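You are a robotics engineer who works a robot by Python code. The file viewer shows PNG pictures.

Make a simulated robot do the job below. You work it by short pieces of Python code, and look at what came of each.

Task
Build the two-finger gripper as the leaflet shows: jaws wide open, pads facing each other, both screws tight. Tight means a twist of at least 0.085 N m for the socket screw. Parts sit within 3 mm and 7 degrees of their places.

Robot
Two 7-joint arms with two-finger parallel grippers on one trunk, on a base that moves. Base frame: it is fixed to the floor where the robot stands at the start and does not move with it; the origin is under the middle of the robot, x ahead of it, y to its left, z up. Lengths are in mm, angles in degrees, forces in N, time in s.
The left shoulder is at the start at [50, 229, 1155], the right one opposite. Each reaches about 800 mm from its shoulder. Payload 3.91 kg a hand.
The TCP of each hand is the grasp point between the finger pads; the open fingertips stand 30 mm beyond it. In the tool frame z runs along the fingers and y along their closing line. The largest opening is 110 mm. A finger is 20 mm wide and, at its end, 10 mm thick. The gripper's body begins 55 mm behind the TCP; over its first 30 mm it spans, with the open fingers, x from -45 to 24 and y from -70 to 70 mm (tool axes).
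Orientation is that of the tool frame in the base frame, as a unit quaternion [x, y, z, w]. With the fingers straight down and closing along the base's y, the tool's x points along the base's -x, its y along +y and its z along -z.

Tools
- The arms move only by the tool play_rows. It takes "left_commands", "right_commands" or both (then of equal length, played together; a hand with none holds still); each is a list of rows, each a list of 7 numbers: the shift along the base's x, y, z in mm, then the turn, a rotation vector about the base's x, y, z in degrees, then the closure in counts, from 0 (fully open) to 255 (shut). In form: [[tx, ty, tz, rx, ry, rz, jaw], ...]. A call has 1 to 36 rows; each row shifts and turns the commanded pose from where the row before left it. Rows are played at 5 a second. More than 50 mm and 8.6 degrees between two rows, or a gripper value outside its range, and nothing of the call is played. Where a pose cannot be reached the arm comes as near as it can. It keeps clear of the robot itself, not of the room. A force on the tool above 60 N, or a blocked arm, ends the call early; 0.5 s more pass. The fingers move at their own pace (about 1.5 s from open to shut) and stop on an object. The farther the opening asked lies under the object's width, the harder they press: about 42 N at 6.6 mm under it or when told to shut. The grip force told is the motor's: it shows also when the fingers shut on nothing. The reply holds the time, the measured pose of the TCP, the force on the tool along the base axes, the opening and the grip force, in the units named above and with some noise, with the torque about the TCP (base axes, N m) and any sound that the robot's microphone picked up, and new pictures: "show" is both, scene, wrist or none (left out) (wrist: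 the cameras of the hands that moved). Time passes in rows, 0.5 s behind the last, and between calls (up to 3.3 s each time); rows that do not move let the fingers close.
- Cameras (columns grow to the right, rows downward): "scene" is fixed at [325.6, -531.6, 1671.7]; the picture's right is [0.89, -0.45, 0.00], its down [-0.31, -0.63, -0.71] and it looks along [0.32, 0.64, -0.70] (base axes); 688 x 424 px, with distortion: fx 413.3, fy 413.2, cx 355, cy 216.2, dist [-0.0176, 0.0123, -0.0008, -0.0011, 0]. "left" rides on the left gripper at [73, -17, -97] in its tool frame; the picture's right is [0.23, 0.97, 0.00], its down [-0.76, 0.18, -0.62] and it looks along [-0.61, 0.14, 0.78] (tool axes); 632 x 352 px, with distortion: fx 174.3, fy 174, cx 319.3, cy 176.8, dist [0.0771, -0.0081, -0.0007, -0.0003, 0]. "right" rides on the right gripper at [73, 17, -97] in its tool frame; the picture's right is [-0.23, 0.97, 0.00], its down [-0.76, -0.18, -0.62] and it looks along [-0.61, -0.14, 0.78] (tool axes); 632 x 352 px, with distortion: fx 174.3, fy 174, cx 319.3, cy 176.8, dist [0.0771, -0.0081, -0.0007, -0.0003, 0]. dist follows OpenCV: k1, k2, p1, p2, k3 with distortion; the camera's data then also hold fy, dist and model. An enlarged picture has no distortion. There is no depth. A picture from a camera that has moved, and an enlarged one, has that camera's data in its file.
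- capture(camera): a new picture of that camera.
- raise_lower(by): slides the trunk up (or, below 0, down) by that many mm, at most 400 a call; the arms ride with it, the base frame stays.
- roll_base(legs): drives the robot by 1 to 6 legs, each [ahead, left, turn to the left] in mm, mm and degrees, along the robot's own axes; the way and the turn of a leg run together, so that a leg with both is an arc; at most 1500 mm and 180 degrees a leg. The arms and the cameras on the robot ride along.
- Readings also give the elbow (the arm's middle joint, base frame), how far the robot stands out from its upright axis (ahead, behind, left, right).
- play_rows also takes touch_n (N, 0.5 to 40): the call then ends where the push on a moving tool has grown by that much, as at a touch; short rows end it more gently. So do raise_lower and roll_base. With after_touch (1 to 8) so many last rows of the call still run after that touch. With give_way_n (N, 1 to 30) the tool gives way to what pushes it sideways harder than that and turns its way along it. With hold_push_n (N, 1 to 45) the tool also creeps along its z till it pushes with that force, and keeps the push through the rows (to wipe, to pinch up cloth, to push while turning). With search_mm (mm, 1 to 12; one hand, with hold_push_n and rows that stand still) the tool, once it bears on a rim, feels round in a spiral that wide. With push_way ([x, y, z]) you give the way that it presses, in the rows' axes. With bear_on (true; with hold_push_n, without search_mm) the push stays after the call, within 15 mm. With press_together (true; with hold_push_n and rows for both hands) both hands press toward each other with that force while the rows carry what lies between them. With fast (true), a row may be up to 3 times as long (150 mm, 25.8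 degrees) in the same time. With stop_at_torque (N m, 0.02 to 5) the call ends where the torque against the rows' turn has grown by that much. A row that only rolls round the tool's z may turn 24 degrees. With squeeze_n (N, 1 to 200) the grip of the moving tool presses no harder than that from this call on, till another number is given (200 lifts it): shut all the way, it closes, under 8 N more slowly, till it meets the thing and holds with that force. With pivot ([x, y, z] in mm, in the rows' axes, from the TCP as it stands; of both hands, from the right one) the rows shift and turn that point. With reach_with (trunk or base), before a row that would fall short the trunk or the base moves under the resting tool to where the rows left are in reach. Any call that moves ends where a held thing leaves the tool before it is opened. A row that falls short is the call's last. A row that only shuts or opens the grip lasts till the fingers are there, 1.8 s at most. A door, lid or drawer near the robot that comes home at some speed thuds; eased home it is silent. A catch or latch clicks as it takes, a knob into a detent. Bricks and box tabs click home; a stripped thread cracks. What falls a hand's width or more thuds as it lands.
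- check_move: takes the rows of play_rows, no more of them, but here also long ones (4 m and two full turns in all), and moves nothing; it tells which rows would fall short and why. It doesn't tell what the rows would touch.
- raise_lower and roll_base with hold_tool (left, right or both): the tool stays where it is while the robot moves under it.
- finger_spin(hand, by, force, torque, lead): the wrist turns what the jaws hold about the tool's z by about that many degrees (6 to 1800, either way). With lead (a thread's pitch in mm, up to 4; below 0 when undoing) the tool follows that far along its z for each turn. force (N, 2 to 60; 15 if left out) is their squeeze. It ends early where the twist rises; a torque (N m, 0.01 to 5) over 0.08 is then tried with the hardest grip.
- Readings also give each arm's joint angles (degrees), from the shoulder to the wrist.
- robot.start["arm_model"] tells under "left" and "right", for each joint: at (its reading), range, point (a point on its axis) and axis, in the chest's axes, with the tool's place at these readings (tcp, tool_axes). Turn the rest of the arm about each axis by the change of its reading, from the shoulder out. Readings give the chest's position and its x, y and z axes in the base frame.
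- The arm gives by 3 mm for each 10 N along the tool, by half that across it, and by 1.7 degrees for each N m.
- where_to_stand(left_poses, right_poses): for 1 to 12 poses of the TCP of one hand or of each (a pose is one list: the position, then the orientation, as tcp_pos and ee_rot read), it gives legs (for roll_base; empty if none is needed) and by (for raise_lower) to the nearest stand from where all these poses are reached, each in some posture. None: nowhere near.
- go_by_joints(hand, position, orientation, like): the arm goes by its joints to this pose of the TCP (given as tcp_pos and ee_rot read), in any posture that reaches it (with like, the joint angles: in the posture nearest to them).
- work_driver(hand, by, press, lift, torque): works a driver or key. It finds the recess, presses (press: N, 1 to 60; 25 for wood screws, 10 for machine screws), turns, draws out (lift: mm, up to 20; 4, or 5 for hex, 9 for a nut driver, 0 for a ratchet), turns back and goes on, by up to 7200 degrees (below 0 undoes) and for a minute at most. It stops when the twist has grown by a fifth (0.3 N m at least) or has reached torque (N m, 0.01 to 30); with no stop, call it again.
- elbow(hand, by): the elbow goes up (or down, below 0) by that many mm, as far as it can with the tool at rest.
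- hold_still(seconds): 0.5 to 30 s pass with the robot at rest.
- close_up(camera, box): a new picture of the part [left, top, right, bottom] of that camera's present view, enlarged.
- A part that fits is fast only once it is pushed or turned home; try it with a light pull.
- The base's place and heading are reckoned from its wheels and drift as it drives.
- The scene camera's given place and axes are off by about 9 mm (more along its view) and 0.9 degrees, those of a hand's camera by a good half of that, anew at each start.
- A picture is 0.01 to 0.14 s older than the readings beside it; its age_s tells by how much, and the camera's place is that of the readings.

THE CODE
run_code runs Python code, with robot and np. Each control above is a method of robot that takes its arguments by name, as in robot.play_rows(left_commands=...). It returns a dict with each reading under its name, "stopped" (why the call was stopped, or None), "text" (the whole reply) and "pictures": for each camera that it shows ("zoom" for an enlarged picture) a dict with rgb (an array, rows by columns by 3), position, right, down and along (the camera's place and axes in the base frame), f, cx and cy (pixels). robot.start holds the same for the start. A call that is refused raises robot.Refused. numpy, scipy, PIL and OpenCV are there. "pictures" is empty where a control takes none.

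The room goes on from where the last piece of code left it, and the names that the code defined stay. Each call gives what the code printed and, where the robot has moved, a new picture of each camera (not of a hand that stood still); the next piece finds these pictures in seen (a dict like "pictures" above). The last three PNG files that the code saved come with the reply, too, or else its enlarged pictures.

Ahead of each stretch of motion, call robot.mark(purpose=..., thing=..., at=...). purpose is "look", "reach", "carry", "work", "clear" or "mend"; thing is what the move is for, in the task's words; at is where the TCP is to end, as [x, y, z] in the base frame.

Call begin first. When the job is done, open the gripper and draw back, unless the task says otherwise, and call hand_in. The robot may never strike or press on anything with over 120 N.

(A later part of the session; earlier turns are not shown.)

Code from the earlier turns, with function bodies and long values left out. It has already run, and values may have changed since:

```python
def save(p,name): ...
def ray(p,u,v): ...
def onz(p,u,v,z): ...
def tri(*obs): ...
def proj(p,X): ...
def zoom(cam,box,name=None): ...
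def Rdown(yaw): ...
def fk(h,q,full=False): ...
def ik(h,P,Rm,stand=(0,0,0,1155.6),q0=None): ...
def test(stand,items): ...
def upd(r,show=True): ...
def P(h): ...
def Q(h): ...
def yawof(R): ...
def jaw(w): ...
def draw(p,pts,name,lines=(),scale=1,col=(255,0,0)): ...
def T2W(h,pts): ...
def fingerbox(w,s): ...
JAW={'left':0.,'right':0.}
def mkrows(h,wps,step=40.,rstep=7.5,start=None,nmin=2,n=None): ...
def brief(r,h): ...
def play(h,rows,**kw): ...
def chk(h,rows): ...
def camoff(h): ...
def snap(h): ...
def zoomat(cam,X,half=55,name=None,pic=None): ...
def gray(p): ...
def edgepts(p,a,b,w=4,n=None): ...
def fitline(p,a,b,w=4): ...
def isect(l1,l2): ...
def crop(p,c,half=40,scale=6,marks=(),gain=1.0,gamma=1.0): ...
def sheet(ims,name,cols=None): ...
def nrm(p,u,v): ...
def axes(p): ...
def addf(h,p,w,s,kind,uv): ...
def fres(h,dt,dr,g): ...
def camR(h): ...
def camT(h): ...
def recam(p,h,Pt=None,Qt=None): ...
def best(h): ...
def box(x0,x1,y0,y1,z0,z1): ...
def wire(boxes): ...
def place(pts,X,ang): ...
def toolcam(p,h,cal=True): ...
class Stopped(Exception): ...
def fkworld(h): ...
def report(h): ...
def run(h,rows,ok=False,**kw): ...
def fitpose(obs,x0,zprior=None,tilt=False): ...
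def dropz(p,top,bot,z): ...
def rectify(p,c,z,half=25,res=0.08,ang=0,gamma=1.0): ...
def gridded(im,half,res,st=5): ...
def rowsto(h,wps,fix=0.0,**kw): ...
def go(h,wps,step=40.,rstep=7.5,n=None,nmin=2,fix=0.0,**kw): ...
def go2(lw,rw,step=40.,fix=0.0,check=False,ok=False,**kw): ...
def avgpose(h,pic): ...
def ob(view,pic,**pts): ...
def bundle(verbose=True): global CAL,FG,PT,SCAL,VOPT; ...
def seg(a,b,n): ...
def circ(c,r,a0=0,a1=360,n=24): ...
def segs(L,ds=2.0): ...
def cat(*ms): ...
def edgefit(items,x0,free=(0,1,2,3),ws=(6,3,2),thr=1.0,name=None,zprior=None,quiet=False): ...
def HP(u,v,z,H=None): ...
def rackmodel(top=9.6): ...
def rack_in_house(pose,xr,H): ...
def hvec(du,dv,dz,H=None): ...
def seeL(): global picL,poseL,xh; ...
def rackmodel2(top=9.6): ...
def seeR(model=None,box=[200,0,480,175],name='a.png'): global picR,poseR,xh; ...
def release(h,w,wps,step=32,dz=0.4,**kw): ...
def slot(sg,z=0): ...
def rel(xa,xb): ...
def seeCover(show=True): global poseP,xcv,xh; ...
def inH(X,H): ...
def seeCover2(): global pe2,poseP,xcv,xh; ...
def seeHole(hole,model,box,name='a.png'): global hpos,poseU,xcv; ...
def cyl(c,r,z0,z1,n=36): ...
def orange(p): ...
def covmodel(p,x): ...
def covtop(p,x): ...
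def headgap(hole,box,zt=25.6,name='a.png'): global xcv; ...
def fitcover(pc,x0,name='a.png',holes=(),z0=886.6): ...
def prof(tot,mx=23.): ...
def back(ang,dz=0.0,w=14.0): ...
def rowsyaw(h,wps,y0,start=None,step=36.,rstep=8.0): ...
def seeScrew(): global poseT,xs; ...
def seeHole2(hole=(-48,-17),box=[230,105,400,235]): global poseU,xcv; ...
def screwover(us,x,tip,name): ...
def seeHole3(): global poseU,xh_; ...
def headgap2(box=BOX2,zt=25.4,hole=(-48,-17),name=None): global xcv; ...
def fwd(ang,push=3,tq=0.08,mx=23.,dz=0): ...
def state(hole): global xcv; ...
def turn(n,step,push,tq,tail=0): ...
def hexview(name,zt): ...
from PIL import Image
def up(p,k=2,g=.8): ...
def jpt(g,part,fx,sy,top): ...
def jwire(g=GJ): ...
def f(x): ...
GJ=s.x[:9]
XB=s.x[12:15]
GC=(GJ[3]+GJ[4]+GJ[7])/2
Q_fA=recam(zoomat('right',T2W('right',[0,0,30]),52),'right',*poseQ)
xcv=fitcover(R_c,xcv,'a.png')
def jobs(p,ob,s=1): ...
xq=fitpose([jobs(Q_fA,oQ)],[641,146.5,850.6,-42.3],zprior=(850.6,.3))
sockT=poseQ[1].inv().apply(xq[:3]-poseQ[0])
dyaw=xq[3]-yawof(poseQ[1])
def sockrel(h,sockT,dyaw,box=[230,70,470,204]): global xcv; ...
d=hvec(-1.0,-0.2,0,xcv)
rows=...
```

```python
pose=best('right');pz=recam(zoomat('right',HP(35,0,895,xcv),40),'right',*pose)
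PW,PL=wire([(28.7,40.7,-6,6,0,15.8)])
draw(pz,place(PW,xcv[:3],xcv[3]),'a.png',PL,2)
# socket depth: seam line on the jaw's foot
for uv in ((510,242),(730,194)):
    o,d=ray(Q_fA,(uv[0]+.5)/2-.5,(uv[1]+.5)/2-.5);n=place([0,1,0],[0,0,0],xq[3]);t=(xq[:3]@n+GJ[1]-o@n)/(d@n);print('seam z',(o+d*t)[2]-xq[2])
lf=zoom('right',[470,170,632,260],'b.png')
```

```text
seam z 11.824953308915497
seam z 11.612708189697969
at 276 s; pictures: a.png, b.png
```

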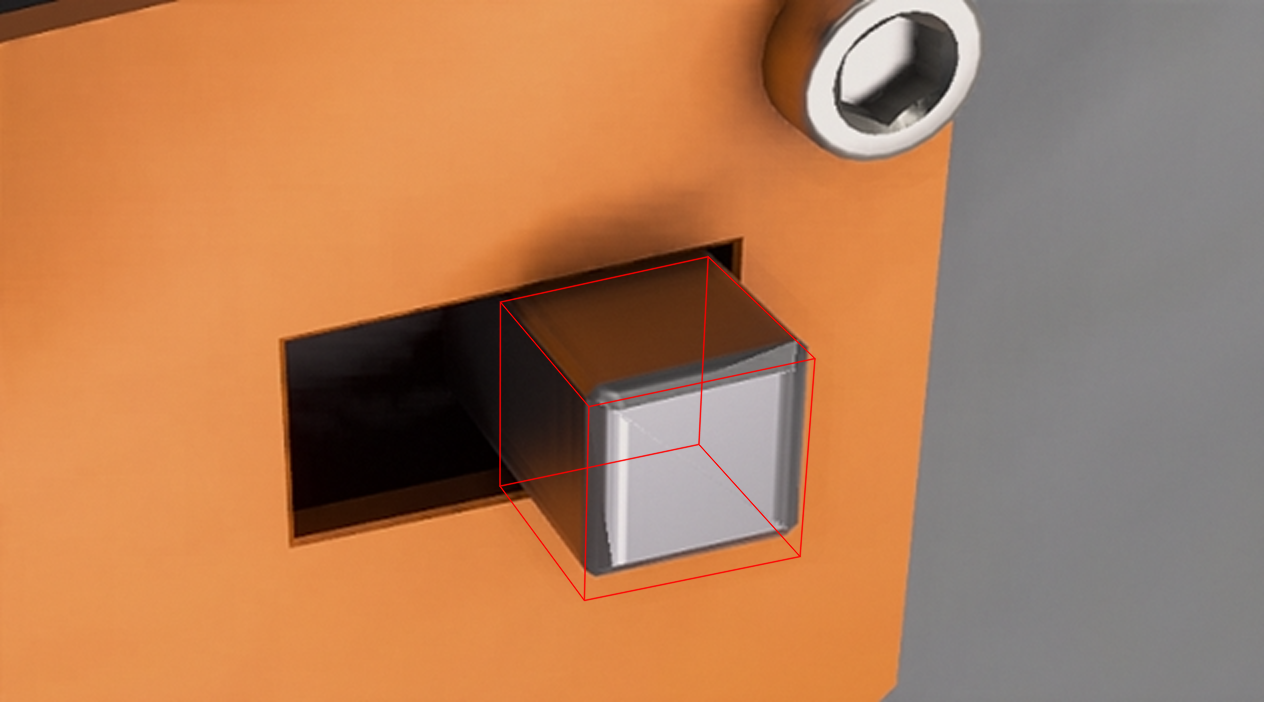

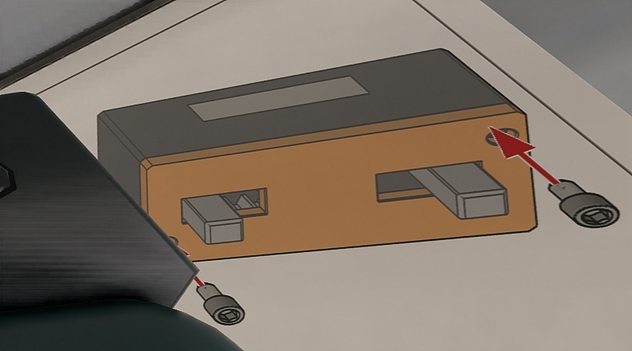

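```python
pb,Qb=best('right');y0=yawof(Qb)
gB=place([GC,0,0],[XB[0],XB[1],0],XB[2]);yB=XB[2]+90;print(gB,yB)
robot.mark(purpose='clear',thing='jaw',at=[520.,10.,1020.])
JAW['right']=jaw(26)
rr=[[0,0,0.2,0,0,0,jaw(26)]]+rowsyaw('right',[(pb+[0,0,25],y0,28),(pb+[-2,-6,50],y0,28),(np.array([536,110,1012.]),y0,30),(np.array([520,10,1020.]),y0,30)],y0,step=24)
t=robot.check_move(right_commands=rr)['text'];print(len(rr),t);assert 'every row is in reach' in t
pl,Ql=best('left');yl=yawof(Ql)
lr=rowsyaw('left',[(np.r_[(pl[:2]+gB[:2])/2,964],(yl+yB)/2,29),(np.r_[gB[:2]+[0,-5],952],yB-2,28),(np.r_[gB[:2],940],yB,28)],yl,step=20)
t=robot.check_move(left_commands=lr)['text'];print(len(lr),t);assert 'every row is in reach' in t
k=5
r=run('right',rr[:k]) if False else None
n=max(len(rr),len(lr)+3)
lr=[[0,0,0,0,0,0,JAW['left']]]*(n-len(lr))+lr;rr=rr+[[0,0,0,0,0,0,rr[-1][6]]]*(n-len(rr))
r=upd(robot.play_rows(left_commands=lr,right_commands=rr),False);JAW['left']=lr[-1][6];JAW['right']=rr[-1][6]
brief(r,'left');brief(r,'right');report('left');report('right')
assert not r['stopped']
poseS=best('left');S_fB=recam(zoomat('left',[XB[0],XB[1],880],52),'left',*poseS)
JW,JL=jwire();draw(S_fB,place(JW,[XB[0],XB[1],850.6],XB[2]),'a.png',JL,2)
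Image.fromarray(up(S_fB)).save('b.png')
```

```text
[601.22 554.96   0.  ] 14.608342040289543
11 every row is in reach
9 every row is in reach
t 279.6 left [602.1, 555.5, 938.7] yaw 14.6 tilt [0.31 0.27] F [0.4, -0.3, 0.4] M [0.0, -0.03, -0.02] w 29.0 gf 0.0 chest [197.2, 112.1, 1154.8] stopped: None
   > left joints allow a turn about the tool's z of: [20.0, -310.0]
   > right joints allow a turn about the tool's z of: [240.0, -100.0]
t 279.6 right [517.4, 9.5, 1018.6] yaw -24.5 tilt [-0.38  0.43] F [0.2, 0.2, -0.7] M [0.02, 0.01, 0.01] w 29.3 gf 0.1 chest [197.2, 112.1, 1154.8] stopped: None
   > left joints allow a turn about the tool's z of: [20.0, -310.0]
   > right joints allow a turn about the tool's z of: [240.0, -100.0]
   best [601.7  556.24 938.02] yaw 14.50 tilt [0.2  0.26] | fk-best [-0.39 -0.13 -0.75] read-best [ 0.4  -0.74  0.68] q [78.5, 80.2, -82.0, 102.0, -92.9, 87.1, -144.2]
   best [ 517.96    9.79 1018.56] yaw -24.50 tilt [-0.29  0.45] | fk-best [-0.09  0.39 -0.14] read-best [-0.56 -0.29  0.04] q [88.4, 37.5, -76.8, 128.3, -83.1, 99.9, -63.8]
at 280 s; pictures: scene, right, left, a.png, b.png
```

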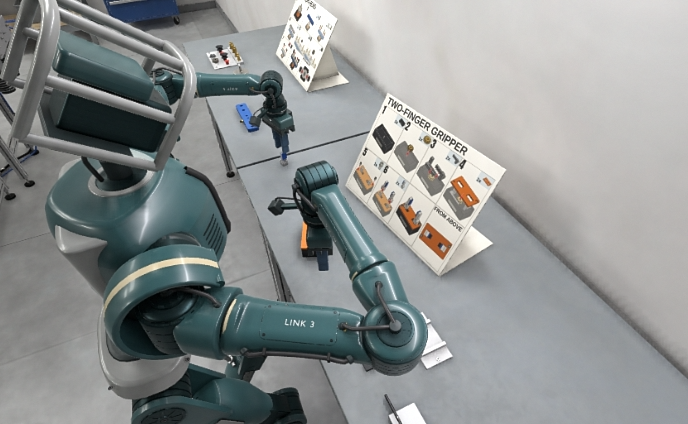

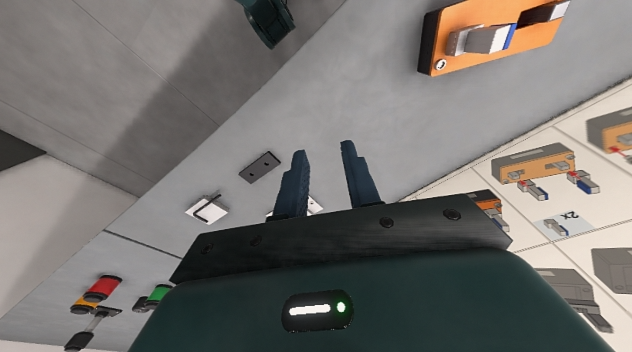

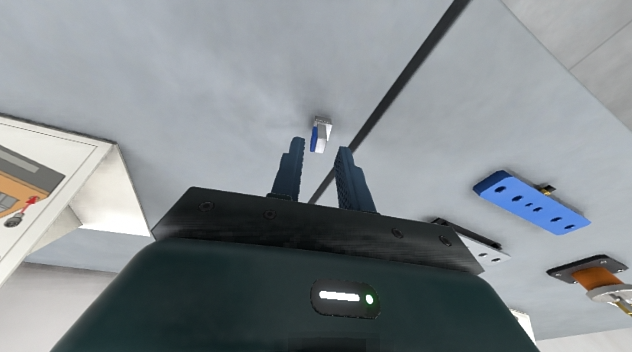

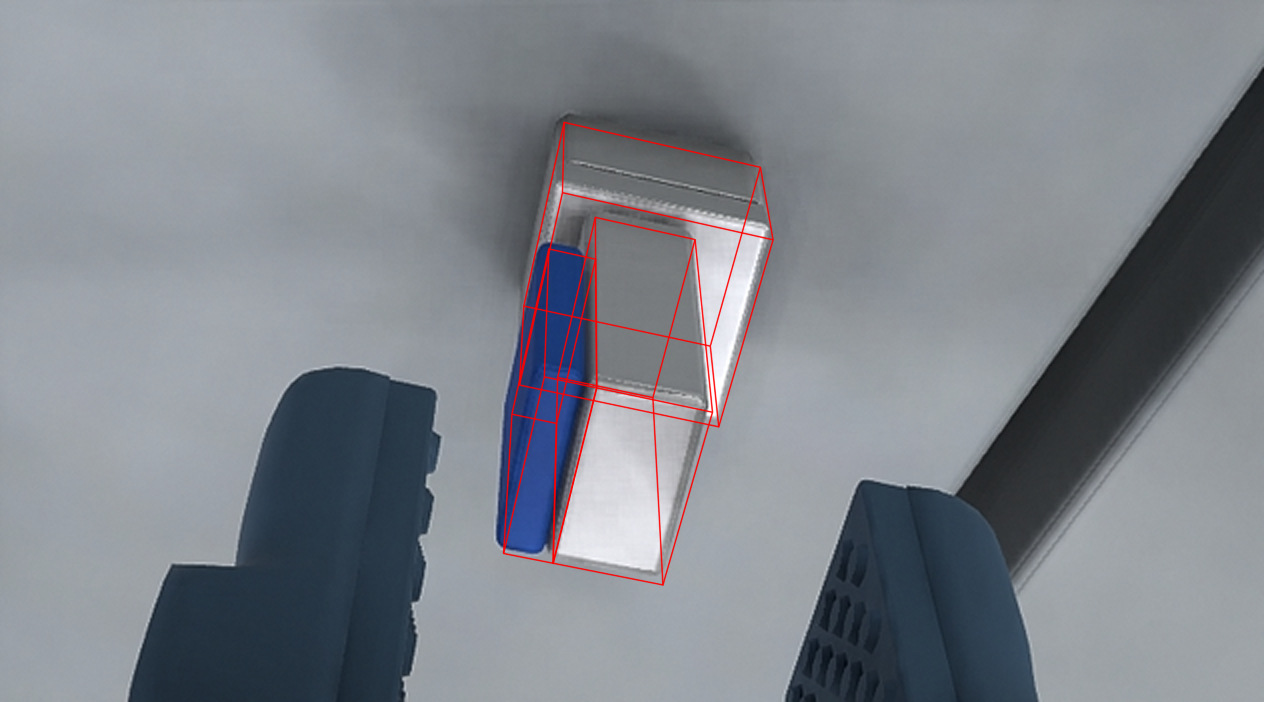

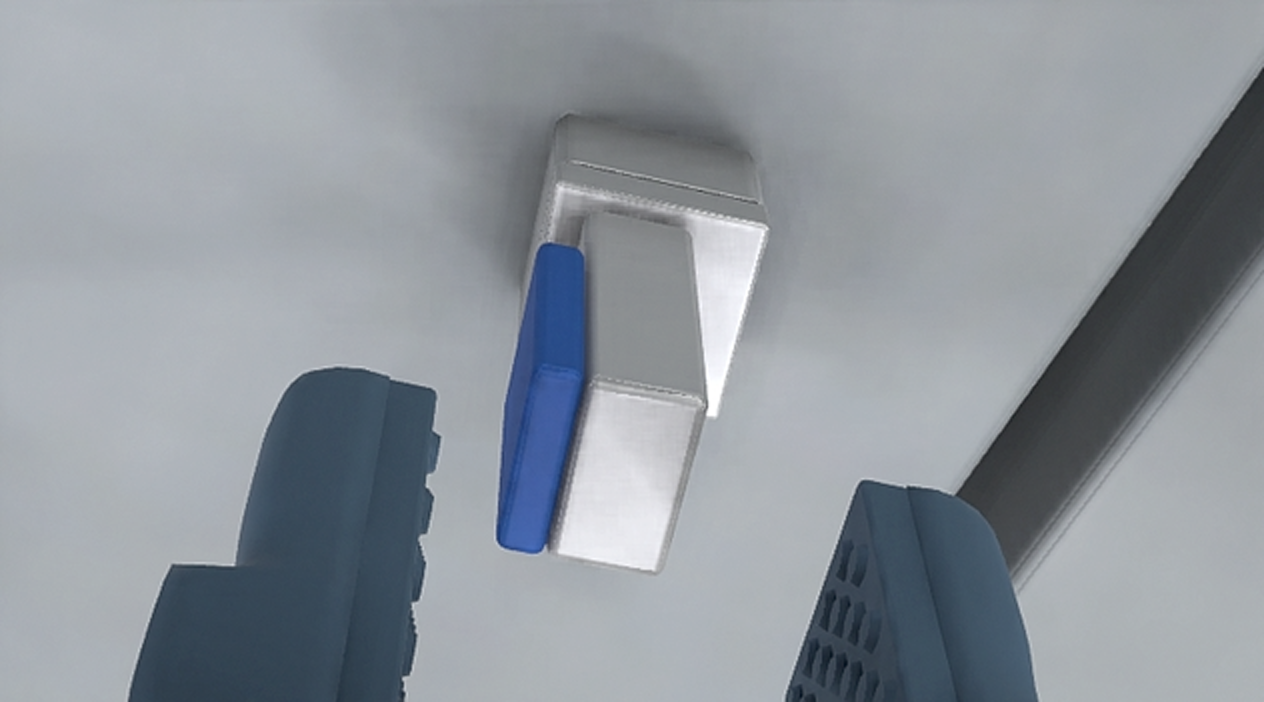

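```python
oS=[('base',1,1,1,556,181),('base',-1,1,1,769,226),('base',-1,-1,1,717,418),('base',1,1,0,561,112),('base',-1,1,0,756,154),('blade',1,1,1,588,376),('blade',-1,1,1,709,399),('blade',-1,-1,1,660,576),('blade',1,-1,1,547,554),('pad',1,1,1,535,365),('pad',1,-1,1,495,548),('pad',1,1,0,539,241),('blade',-1,1,0,692,229),('blade',1,1,0,587,208)]
xs=fitpose([jobs(S_fB,oS,-1)],[XB[0],XB[1],850.6,XB[2]],zprior=(850.6,.3))
gB=place([GC,0,0],[xs[0],xs[1],0],xs[3]);yB=xs[3]+90;print(gB,yB)
tgt=HP(34.7-GC,0,0,xcv);yP=xcv[3]-90
pl,Ql=best('left');yl=yawof(Ql)
wps=[(np.r_[gB[:2],904],yB,20),(np.r_[gB[:2],930],yB,0),(np.r_[gB[:2]+[-2,-40],965],yB-4,0),(np.r_[585,380,985],-5,0),(np.r_[tgt[:2]+[2,20],978],yP+2,0),(np.r_[tgt[:2],962],yP,0),(np.r_[tgt[:2],940],yP,0)]
rows=rowsyaw('left',wps,yl,step=30);print(len(rows),robot.check_move(left_commands=rows)['text'])
```

```text
fit [599.62 557.67 850.82 -74.59] rms 0.72 sd [0.13 0.09 0.3  0.27]
[600.58 554.18   0.  ] 15.410487274813448
16 every row is in reach
at 280 s; pictures: scene
```

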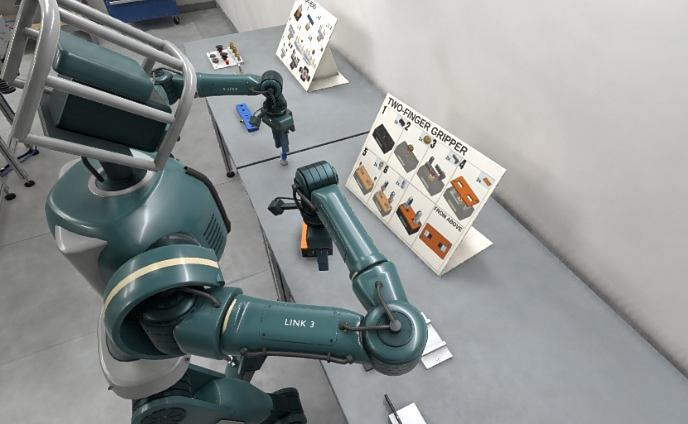

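```python
robot.mark(purpose='reach',thing='jaw',at=[600.6,554.2,903.5])
r=go('left',[(np.r_[600.9,554.9,922],15.1,26),(np.r_[600.9,554.8,904.0],15.3,21)],step=16)
pose=best('left');e=pose[1].inv().apply(np.r_[gB[:2],900]-pose[0]);print(e)
assert abs(e[0])<2.5 and abs(e[1])<2.5
r=run('left',[[0,0,0,0,0,0,255]])
poseT=best('left');T_fB=recam(zoomat('left',T2W('left',[0,0,30]),52),'left',*poseT)
Image.fromarray(up(T_fB)).save('b.png')
```

```text
t 281.2 left [599.3, 553.2, 906.7] yaw 15.3 tilt [0.3  0.39] F [-0.3, 0.8, 0.0] M [0.02, -0.01, -0.01] w 21.6 gf 0.2 chest [197.1, 112.0, 1154.8] stopped: None
   > left joints allow a turn about the tool's z of: [30.0, -310.0]
   best [599.79 553.12 906.6 ] yaw 15.19 tilt [0.28 0.28] | fk-best [ 0.2  -0.42 -0.33] read-best [-0.49  0.08  0.1 ] q [75.0, 79.7, -83.6, 102.0, -94.7, 82.2, -142.8]
[-1.01  0.79  6.61]
t 281.8 left [599.2, 553.3, 906.5] yaw 15.3 tilt [0.3  0.39] F [-0.4, -0.2, -1.1] M [0.0, 0.02, 0.01] w 12.4 gf 42.0 chest [197.1, 112.1, 1154.8] stopped: None
   > left joints allow a turn about the tool's z of: [30.0, -310.0]
   best [599.75 553.16 906.52] yaw 15.19 tilt [0.28 0.28] | fk-best [ 0.24 -0.46 -0.25] read-best [-0.55  0.14 -0.02] q [75.0, 79.7, -83.6, 102.0, -94.7, 82.2, -142.8]
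at 282 s; pictures: scene, left, b.png
```

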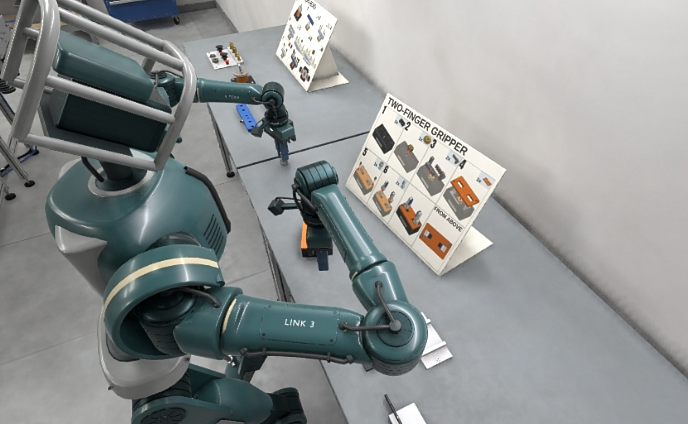

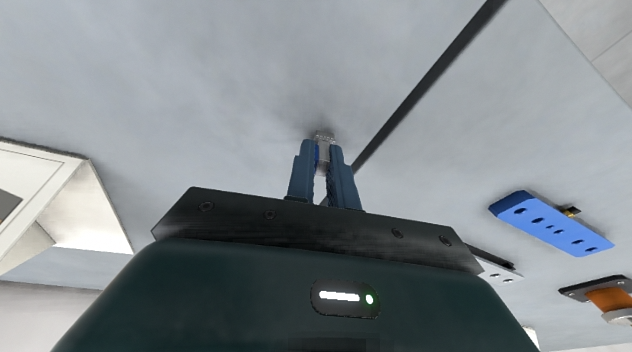

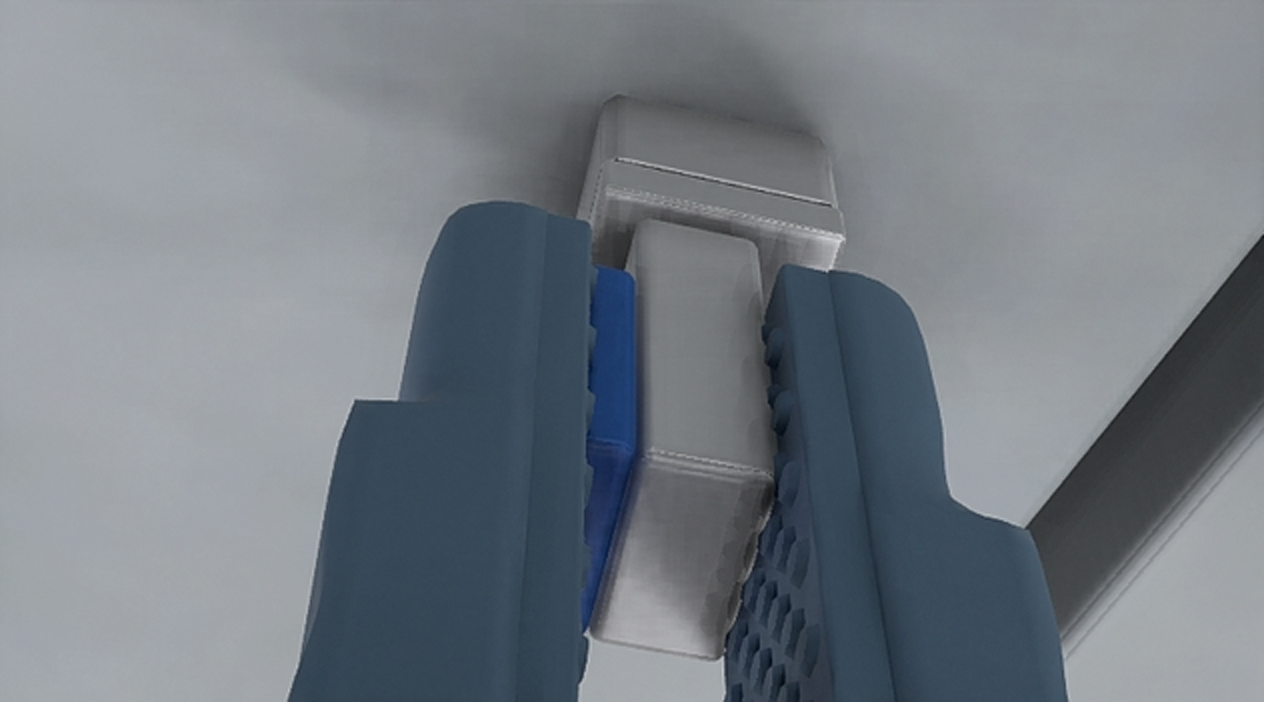

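```python
oT=[('base',1,1,1,602,187),('base',-1,1,1,846,236),('base',1,1,0,608,93),('base',-1,1,0,828,139),('blade',1,1,1,640,446),('blade',-1,1,1,776,473),('blade',-1,-1,1,724,662),('blade',1,-1,1,587,637),('blade',1,1,0,640,216),('blade',-1,1,0,757,241)]
xt=fitpose([jobs(T_fB,oT,-1)],[xs[0],xs[1],850.6,xs[3]],zprior=(850.6,.3))
sockL=poseT[1].inv().apply(xt[:3]-poseT[0]);dyawL=xt[3]-yawof(poseT[1]);print('socket in tool',sockL,dyawL)
yP=xcv[3]-90;post=HP(34.7,0.2,0,xcv);tgt=post-Rdown(yP).apply(sockL);print(tgt)
pl,Ql=best('left');yl=yawof(Ql)
robot.mark(purpose='carry',thing='jaw',at=[float(tgt[0]),float(tgt[1]),946.])
JAW['left']=255
wps=[(pl+[0,-1,18],yl,0),(pl+[-2,-35,52],yl-4,0),(np.r_[585,390,986],-5,0),(np.r_[tgt[:2]+[2,24],981],yP+2,0),(np.r_[tgt[:2],966],yP,0)]
rows=rowsyaw('left',wps,yl,step=30)
for q in rows:q[6]=255
t=robot.check_move(left_commands=rows)['text'];print(len(rows),t);assert 'every row is in reach' in t
r=run('left',rows)
poseU=best('left');U_c=recam(zoom('left',[170,70,410,204]),'left',*poseU)
xcvL=fitcover(U_c,xcv,'a.png')
U_z=recam(zoomat('left',T2W('left',[0,0,48]),52),'left',*poseU);Image.fromarray(up(U_z)).save('b.png')
print(inH(poseU[0]+poseU[1].apply(sockL),xcvL))
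```

```text
fit [599.78 556.87 850.59 -74.42] rms 1.21 sd [0.14 0.11 0.25 0.38]
socket in tool [-0.67  3.38 55.94] -89.60571742595141
[570.52 224.63  55.94]
14 every row is in reach
t 285.0 left [569.4, 223.3, 964.8] yaw -24.3 tilt [0.25 0.06] F [-0.1, -0.2, 0.1] M [0.03, 0.02, -0.02] w 12.4 gf 41.8 chest [197.5, 112.5, 1153.8] stopped: None
   > left joints allow a turn about the tool's z of: [40.0, -300.0]
   best [569.48 224.33 964.24] yaw -24.37 tilt [0.13 0.04] | fk-best [-0.03 -0.13 -0.2 ] read-best [-0.08 -1.03  0.56] q [84.7, 37.2, -84.1, 118.8, -92.5, 94.4, -123.5]
edgefit [558.19 195.89 887.06  65.55   0.     0.  ] n 173 med 0.14 sd [0.03 0.04 0.11 0.04]
[34.03  0.73 21.23]
at 285 s; pictures: scene, left, a.png, b.png
```

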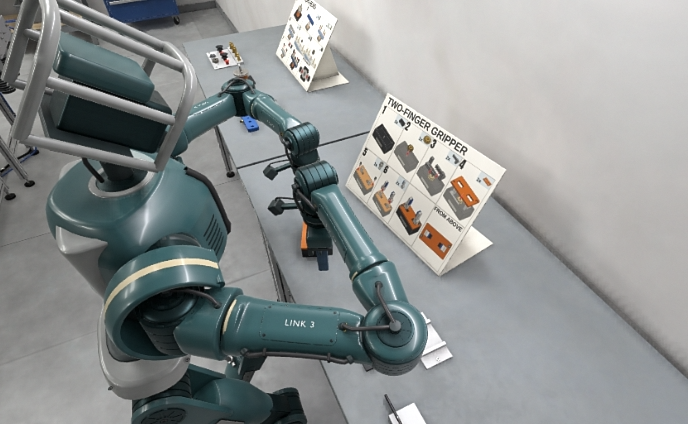

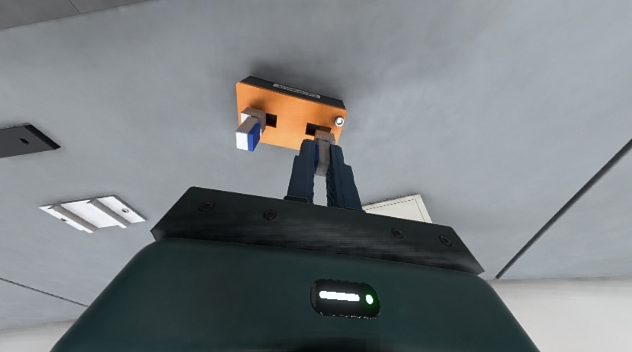

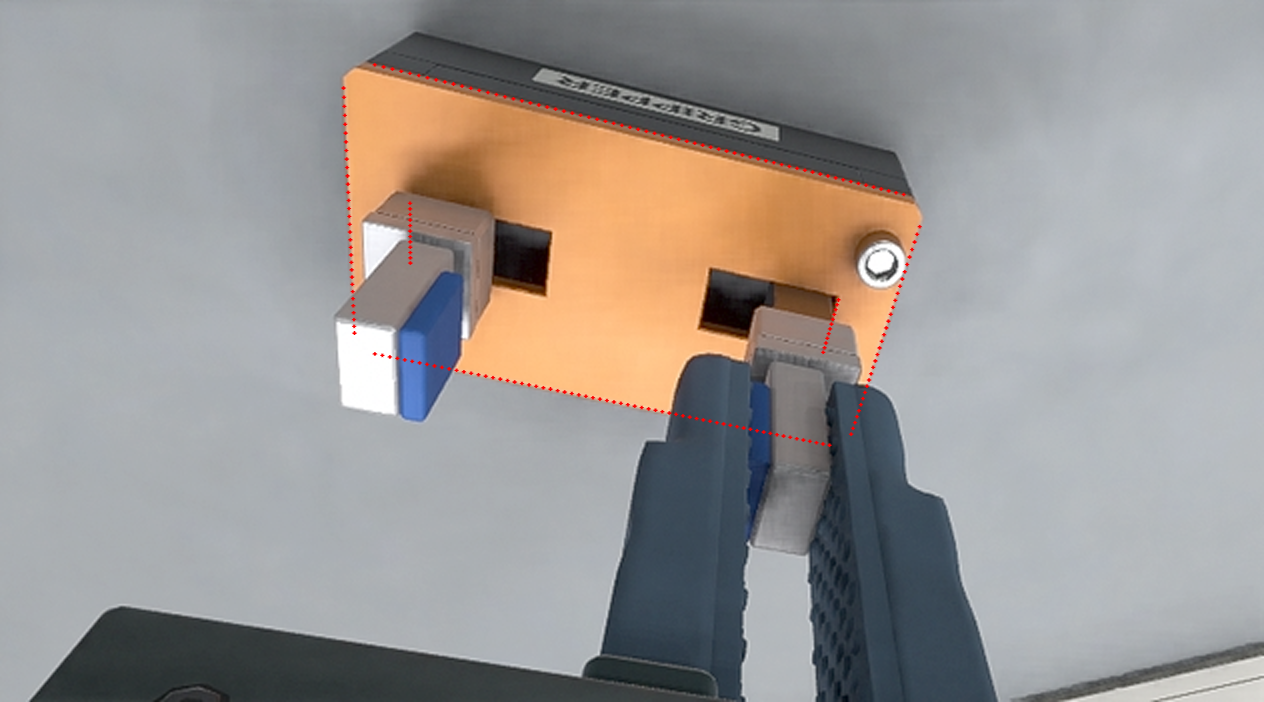

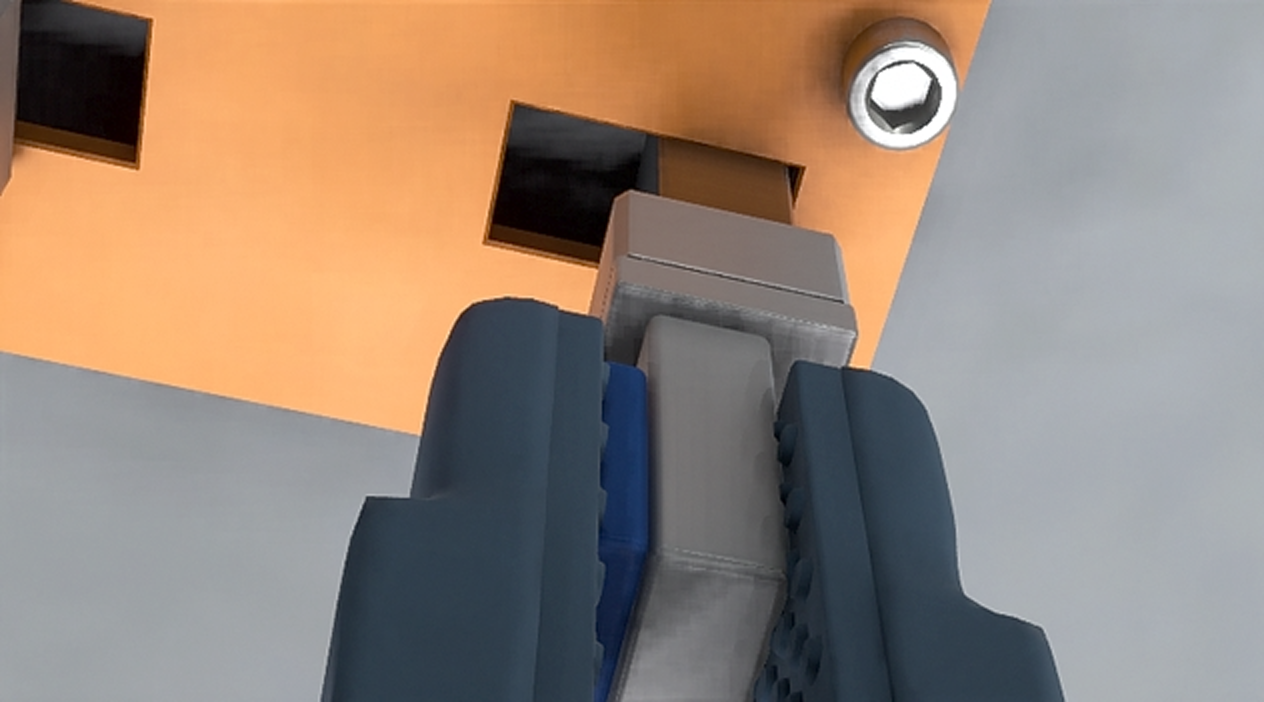

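```python
xcv=xcvL
for uv in ((657,135),(788,163),(513,101),(805,166)): print(inH(onz(U_z,(uv[0]+.5)/2-.5,(uv[1]+.5)/2-.5,xcv[2]),xcv))
d=hvec(0.6,-0.35,-3.8,xcv)
r=run('left',[[d[0]*a,d[1]*a,d[2]*b,0,0,0,255] for a,b in ((.7,.5),(.3,.5))])
s=sockrel('left',sockL,dyawL,[170,70,410,204])
```

```text
[28.96  6.54  0.  ]
[41.    6.68  0.  ]
[15.92  6.67  0.  ]
[42.57  6.76  0.  ]
t 285.7 left [571.3, 225.0, 960.6] yaw -24.3 tilt [ 0.11 -0.02] F [0.1, -0.8, -0.1] M [-0.02, -0.02, 0.04] w 12.4 gf 41.9 chest [197.5, 112.6, 1153.8] stopped: None
   > left joints allow a turn about the tool's z of: [40.0, -300.0]
   best [571.09 224.83 960.33] yaw -24.41 tilt [ 0.15 -0.01] | fk-best [-0.29 -0.11 -0.15] read-best [0.21 0.17 0.27] q [84.3, 37.3, -84.4, 118.6, -93.1, 94.0, -123.9]
edgefit [558.27 195.42 887.14  65.47   0.     0.  ] n 174 med 0.19 sd [0.03 0.05 0.11 0.04]
socket in housing [35.52 -0.24 17.25] angle 0.5174080731879656
at 286 s; pictures: scene, left, a.png, b.png
```

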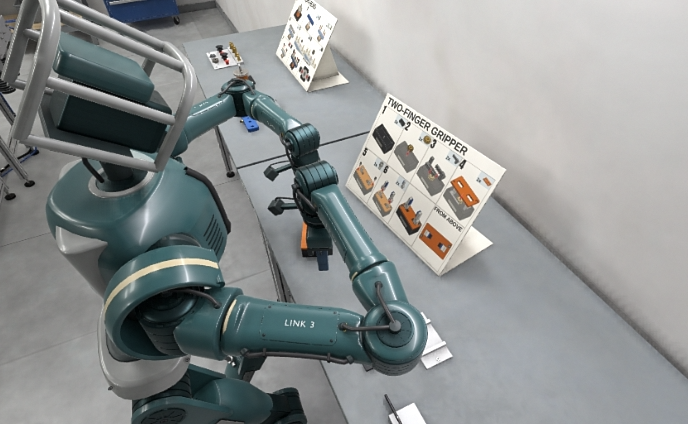

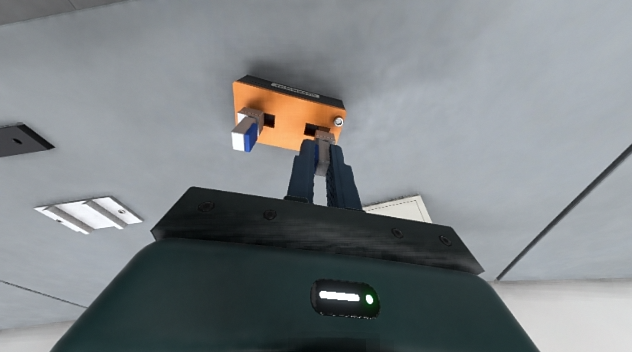

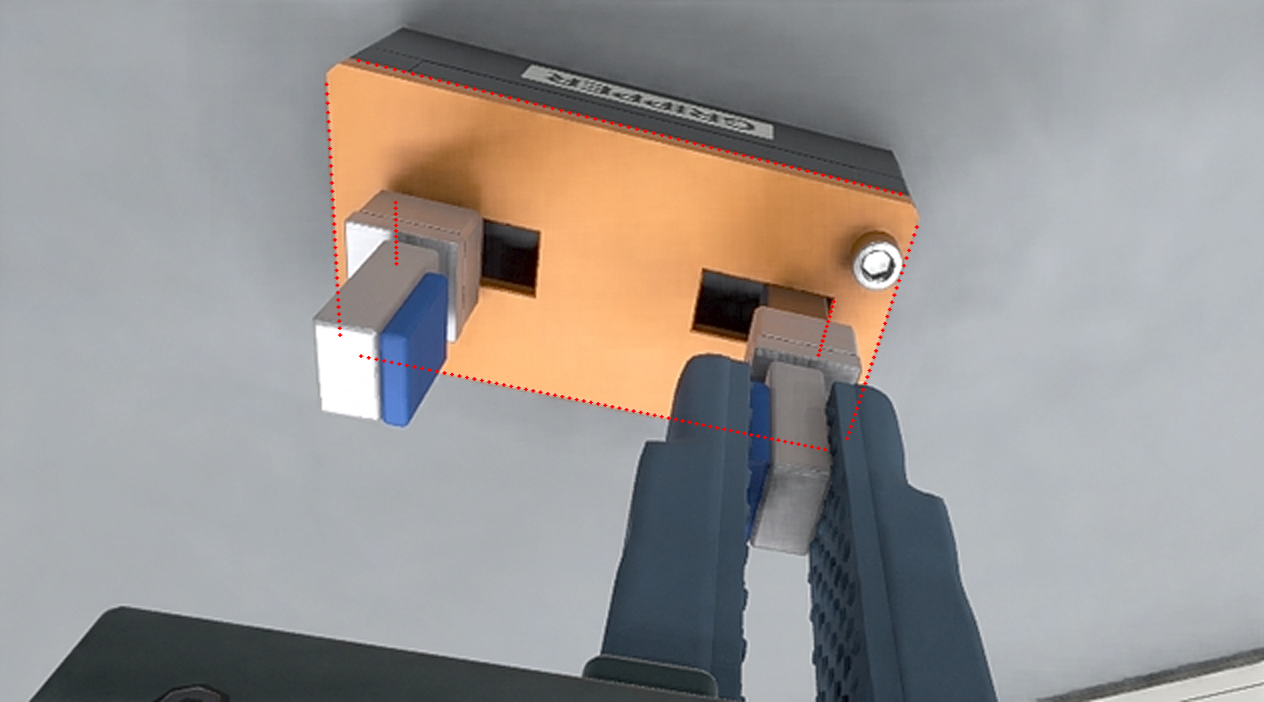

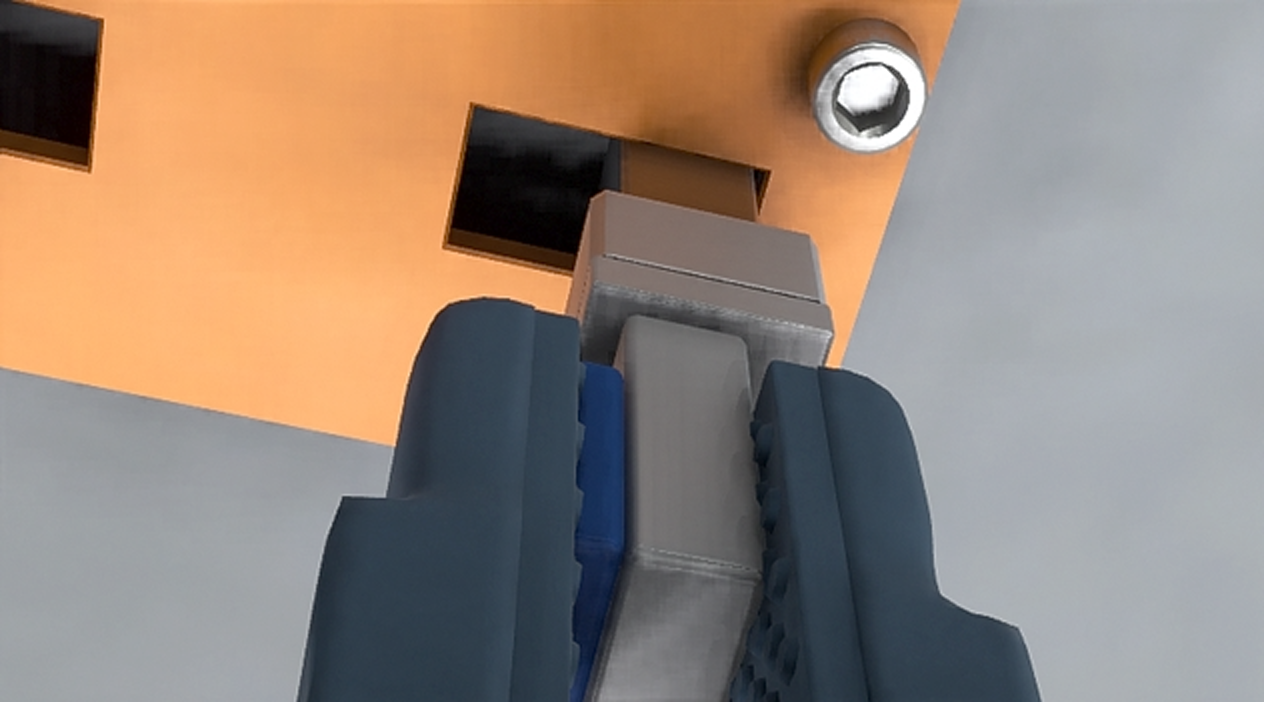

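```python
robot.mark(purpose='work',thing='jaw',at=[571.,224.8,946.5])
rows=[[0,0,-1.0,0,0,0,255]]+[[0,0,-1.6,0,0,0,255]]*3+[[0,0,-2.2,0,0,0,255]]*7
r=run('left',rows,ok=True,touch_n=10)
s=sockrel('left',sockL,dyawL,[170,70,410,204])
```

```text
t 288.6 left [571.3, 224.2, 946.9] yaw -24.3 tilt [0.16 0.2 ] F [-2.1, 0.9, 1.2] M [-0.03, 0.14, -0.05] w 12.4 gf 42.0 chest [197.2, 112.6, 1153.7] stopped: stopped in row 11 (left hand): the force on the tool changed by as much as was asked; the commanded pose now lies on the row's line, as far along as the tool got
   > left joints allow a turn about the tool's z of: [40.0, -300.0]
   > heard: snap
   > stopped in row 11 (left hand): the force on the tool changed by as much as was asked; the commanded pose now lies on the row's line, as far along as the tool got
   best [571.72 224.98 946.49] yaw -24.42 tilt [-0.    0.25] | fk-best [-0.25  0.14 -0.08] read-best [-0.42 -0.78  0.41] q [82.9, 37.2, -85.5, 118.2, -94.9, 93.1, -124.2]
edgefit [558.7  195.74 886.78  65.34   0.     0.  ] n 163 med 0.14 sd [0.03 0.06 0.12 0.04]
socket in housing [35.61 -0.18  3.78] angle 0.6300971489351355
at 289 s; pictures: scene, left, a.png, b.png
```

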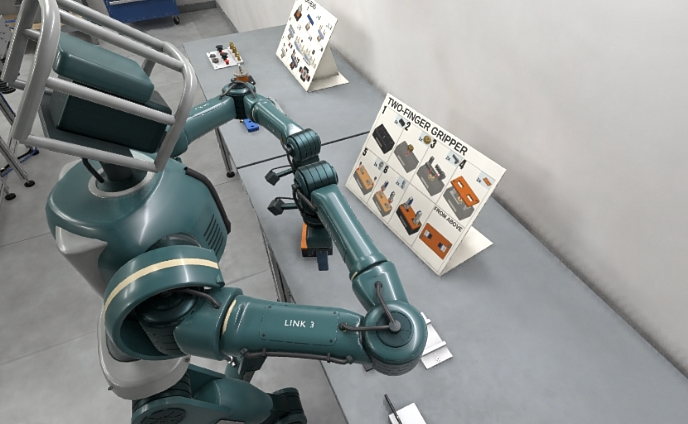

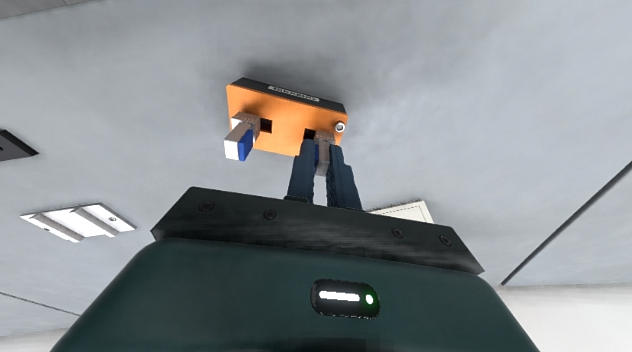

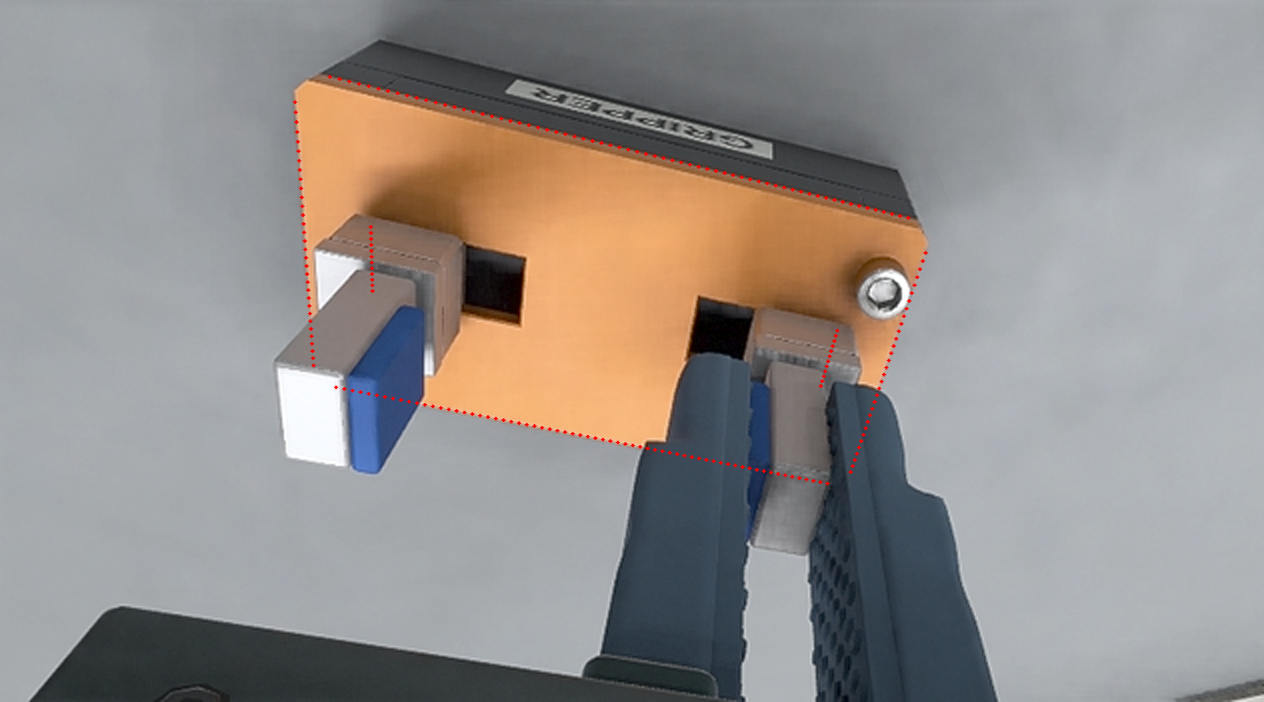

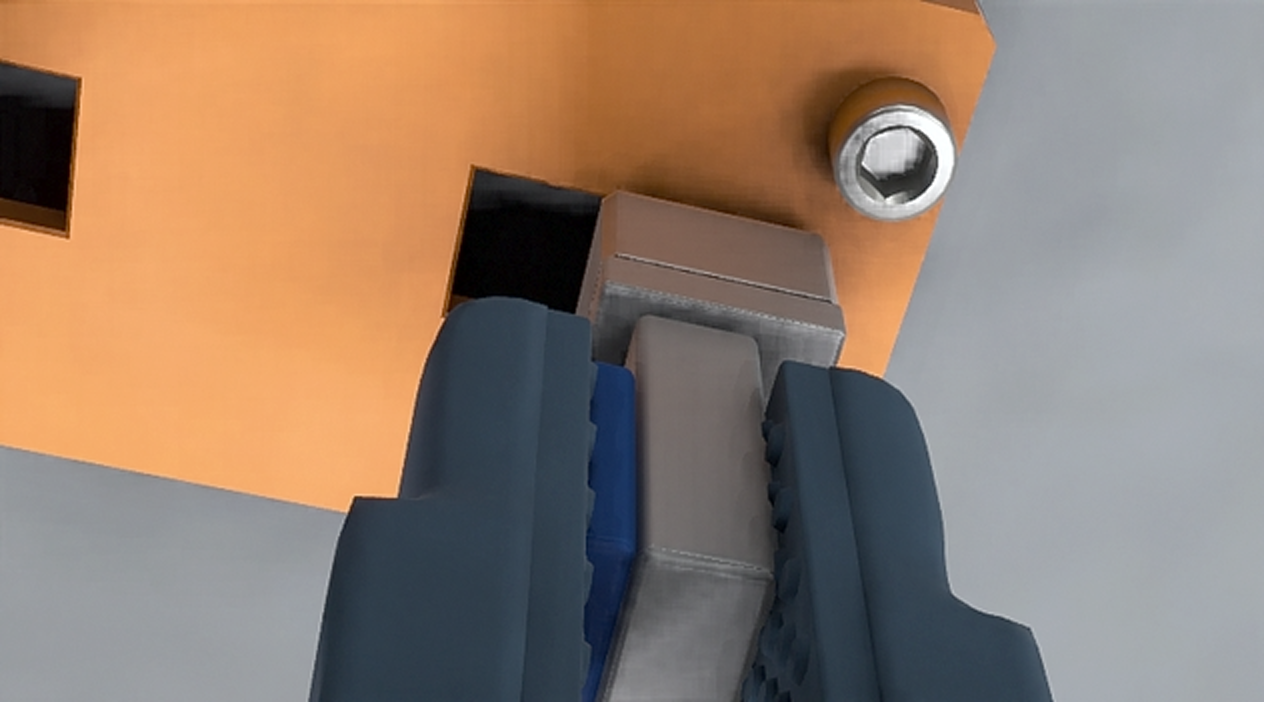

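```python
pl,Ql=best('left');yl=yawof(Ql)
robot.mark(purpose='clear',thing='jaw',at=[590.,300.,1040.])
JAW['left']=jaw(28)
rows=[[0,0,0.2,0,0,0,jaw(28)]]+rowsyaw('left',[(pl+[0,0,24],yl,30),(pl+[1,4,50],yl,34),(np.array([580,258,1026.]),yl,50),(np.array([590,300,1040.]),yl,60)],yl,step=22)
t=robot.check_move(left_commands=rows)['text'];print(len(rows),t);assert 'every row is in reach' in t
r=run('left',rows)
poseV=best('left');V_z=recam(zoomat('left',HP(0,0,905,xcv),70),'left',*poseV)
xcv=fitcover(V_z,xcv,'c.png')
JW,JL=jwire();nJ=len(JW)
A_=place(place(JW,[-35.8,0,3.8],0),xcv[:3],xcv[3]);B_=place(place(JW,[35.8,0,3.8],180),xcv[:3],xcv[3])
draw(V_z,np.vstack([A_,B_]),'a.png',JL+[(i+nJ,j+nJ) for i,j in JL],2)
Image.fromarray(up(V_z)).save('b.png')
```

```text
9 every row is in reach
t 291.4 left [590.3, 299.2, 1038.3] yaw -24.4 tilt [ 0.34 -0.07] F [-0.1, 0.3, -0.3] M [-0.02, 0.0, 0.03] w 59.6 gf 0.3 chest [197.5, 112.5, 1153.8] stopped: None
   > left joints allow a turn about the tool's z of: [30.0, -310.0]
   best [ 589.62  298.94 1039.07] yaw -24.50 tilt [ 0.4  -0.12] | fk-best [-0.04 -0.37 -0.17] read-best [ 0.68  0.26 -0.77] q [90.8, 48.6, -76.3, 116.8, -83.3, 102.2, -136.0]
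edgefit [559.   196.04 888.32  65.11   0.     0.  ] n 157 med 0.09 sd [0.03 0.1  0.14 0.03]
at 291 s; pictures: scene, left, c.png, a.png, b.png
```

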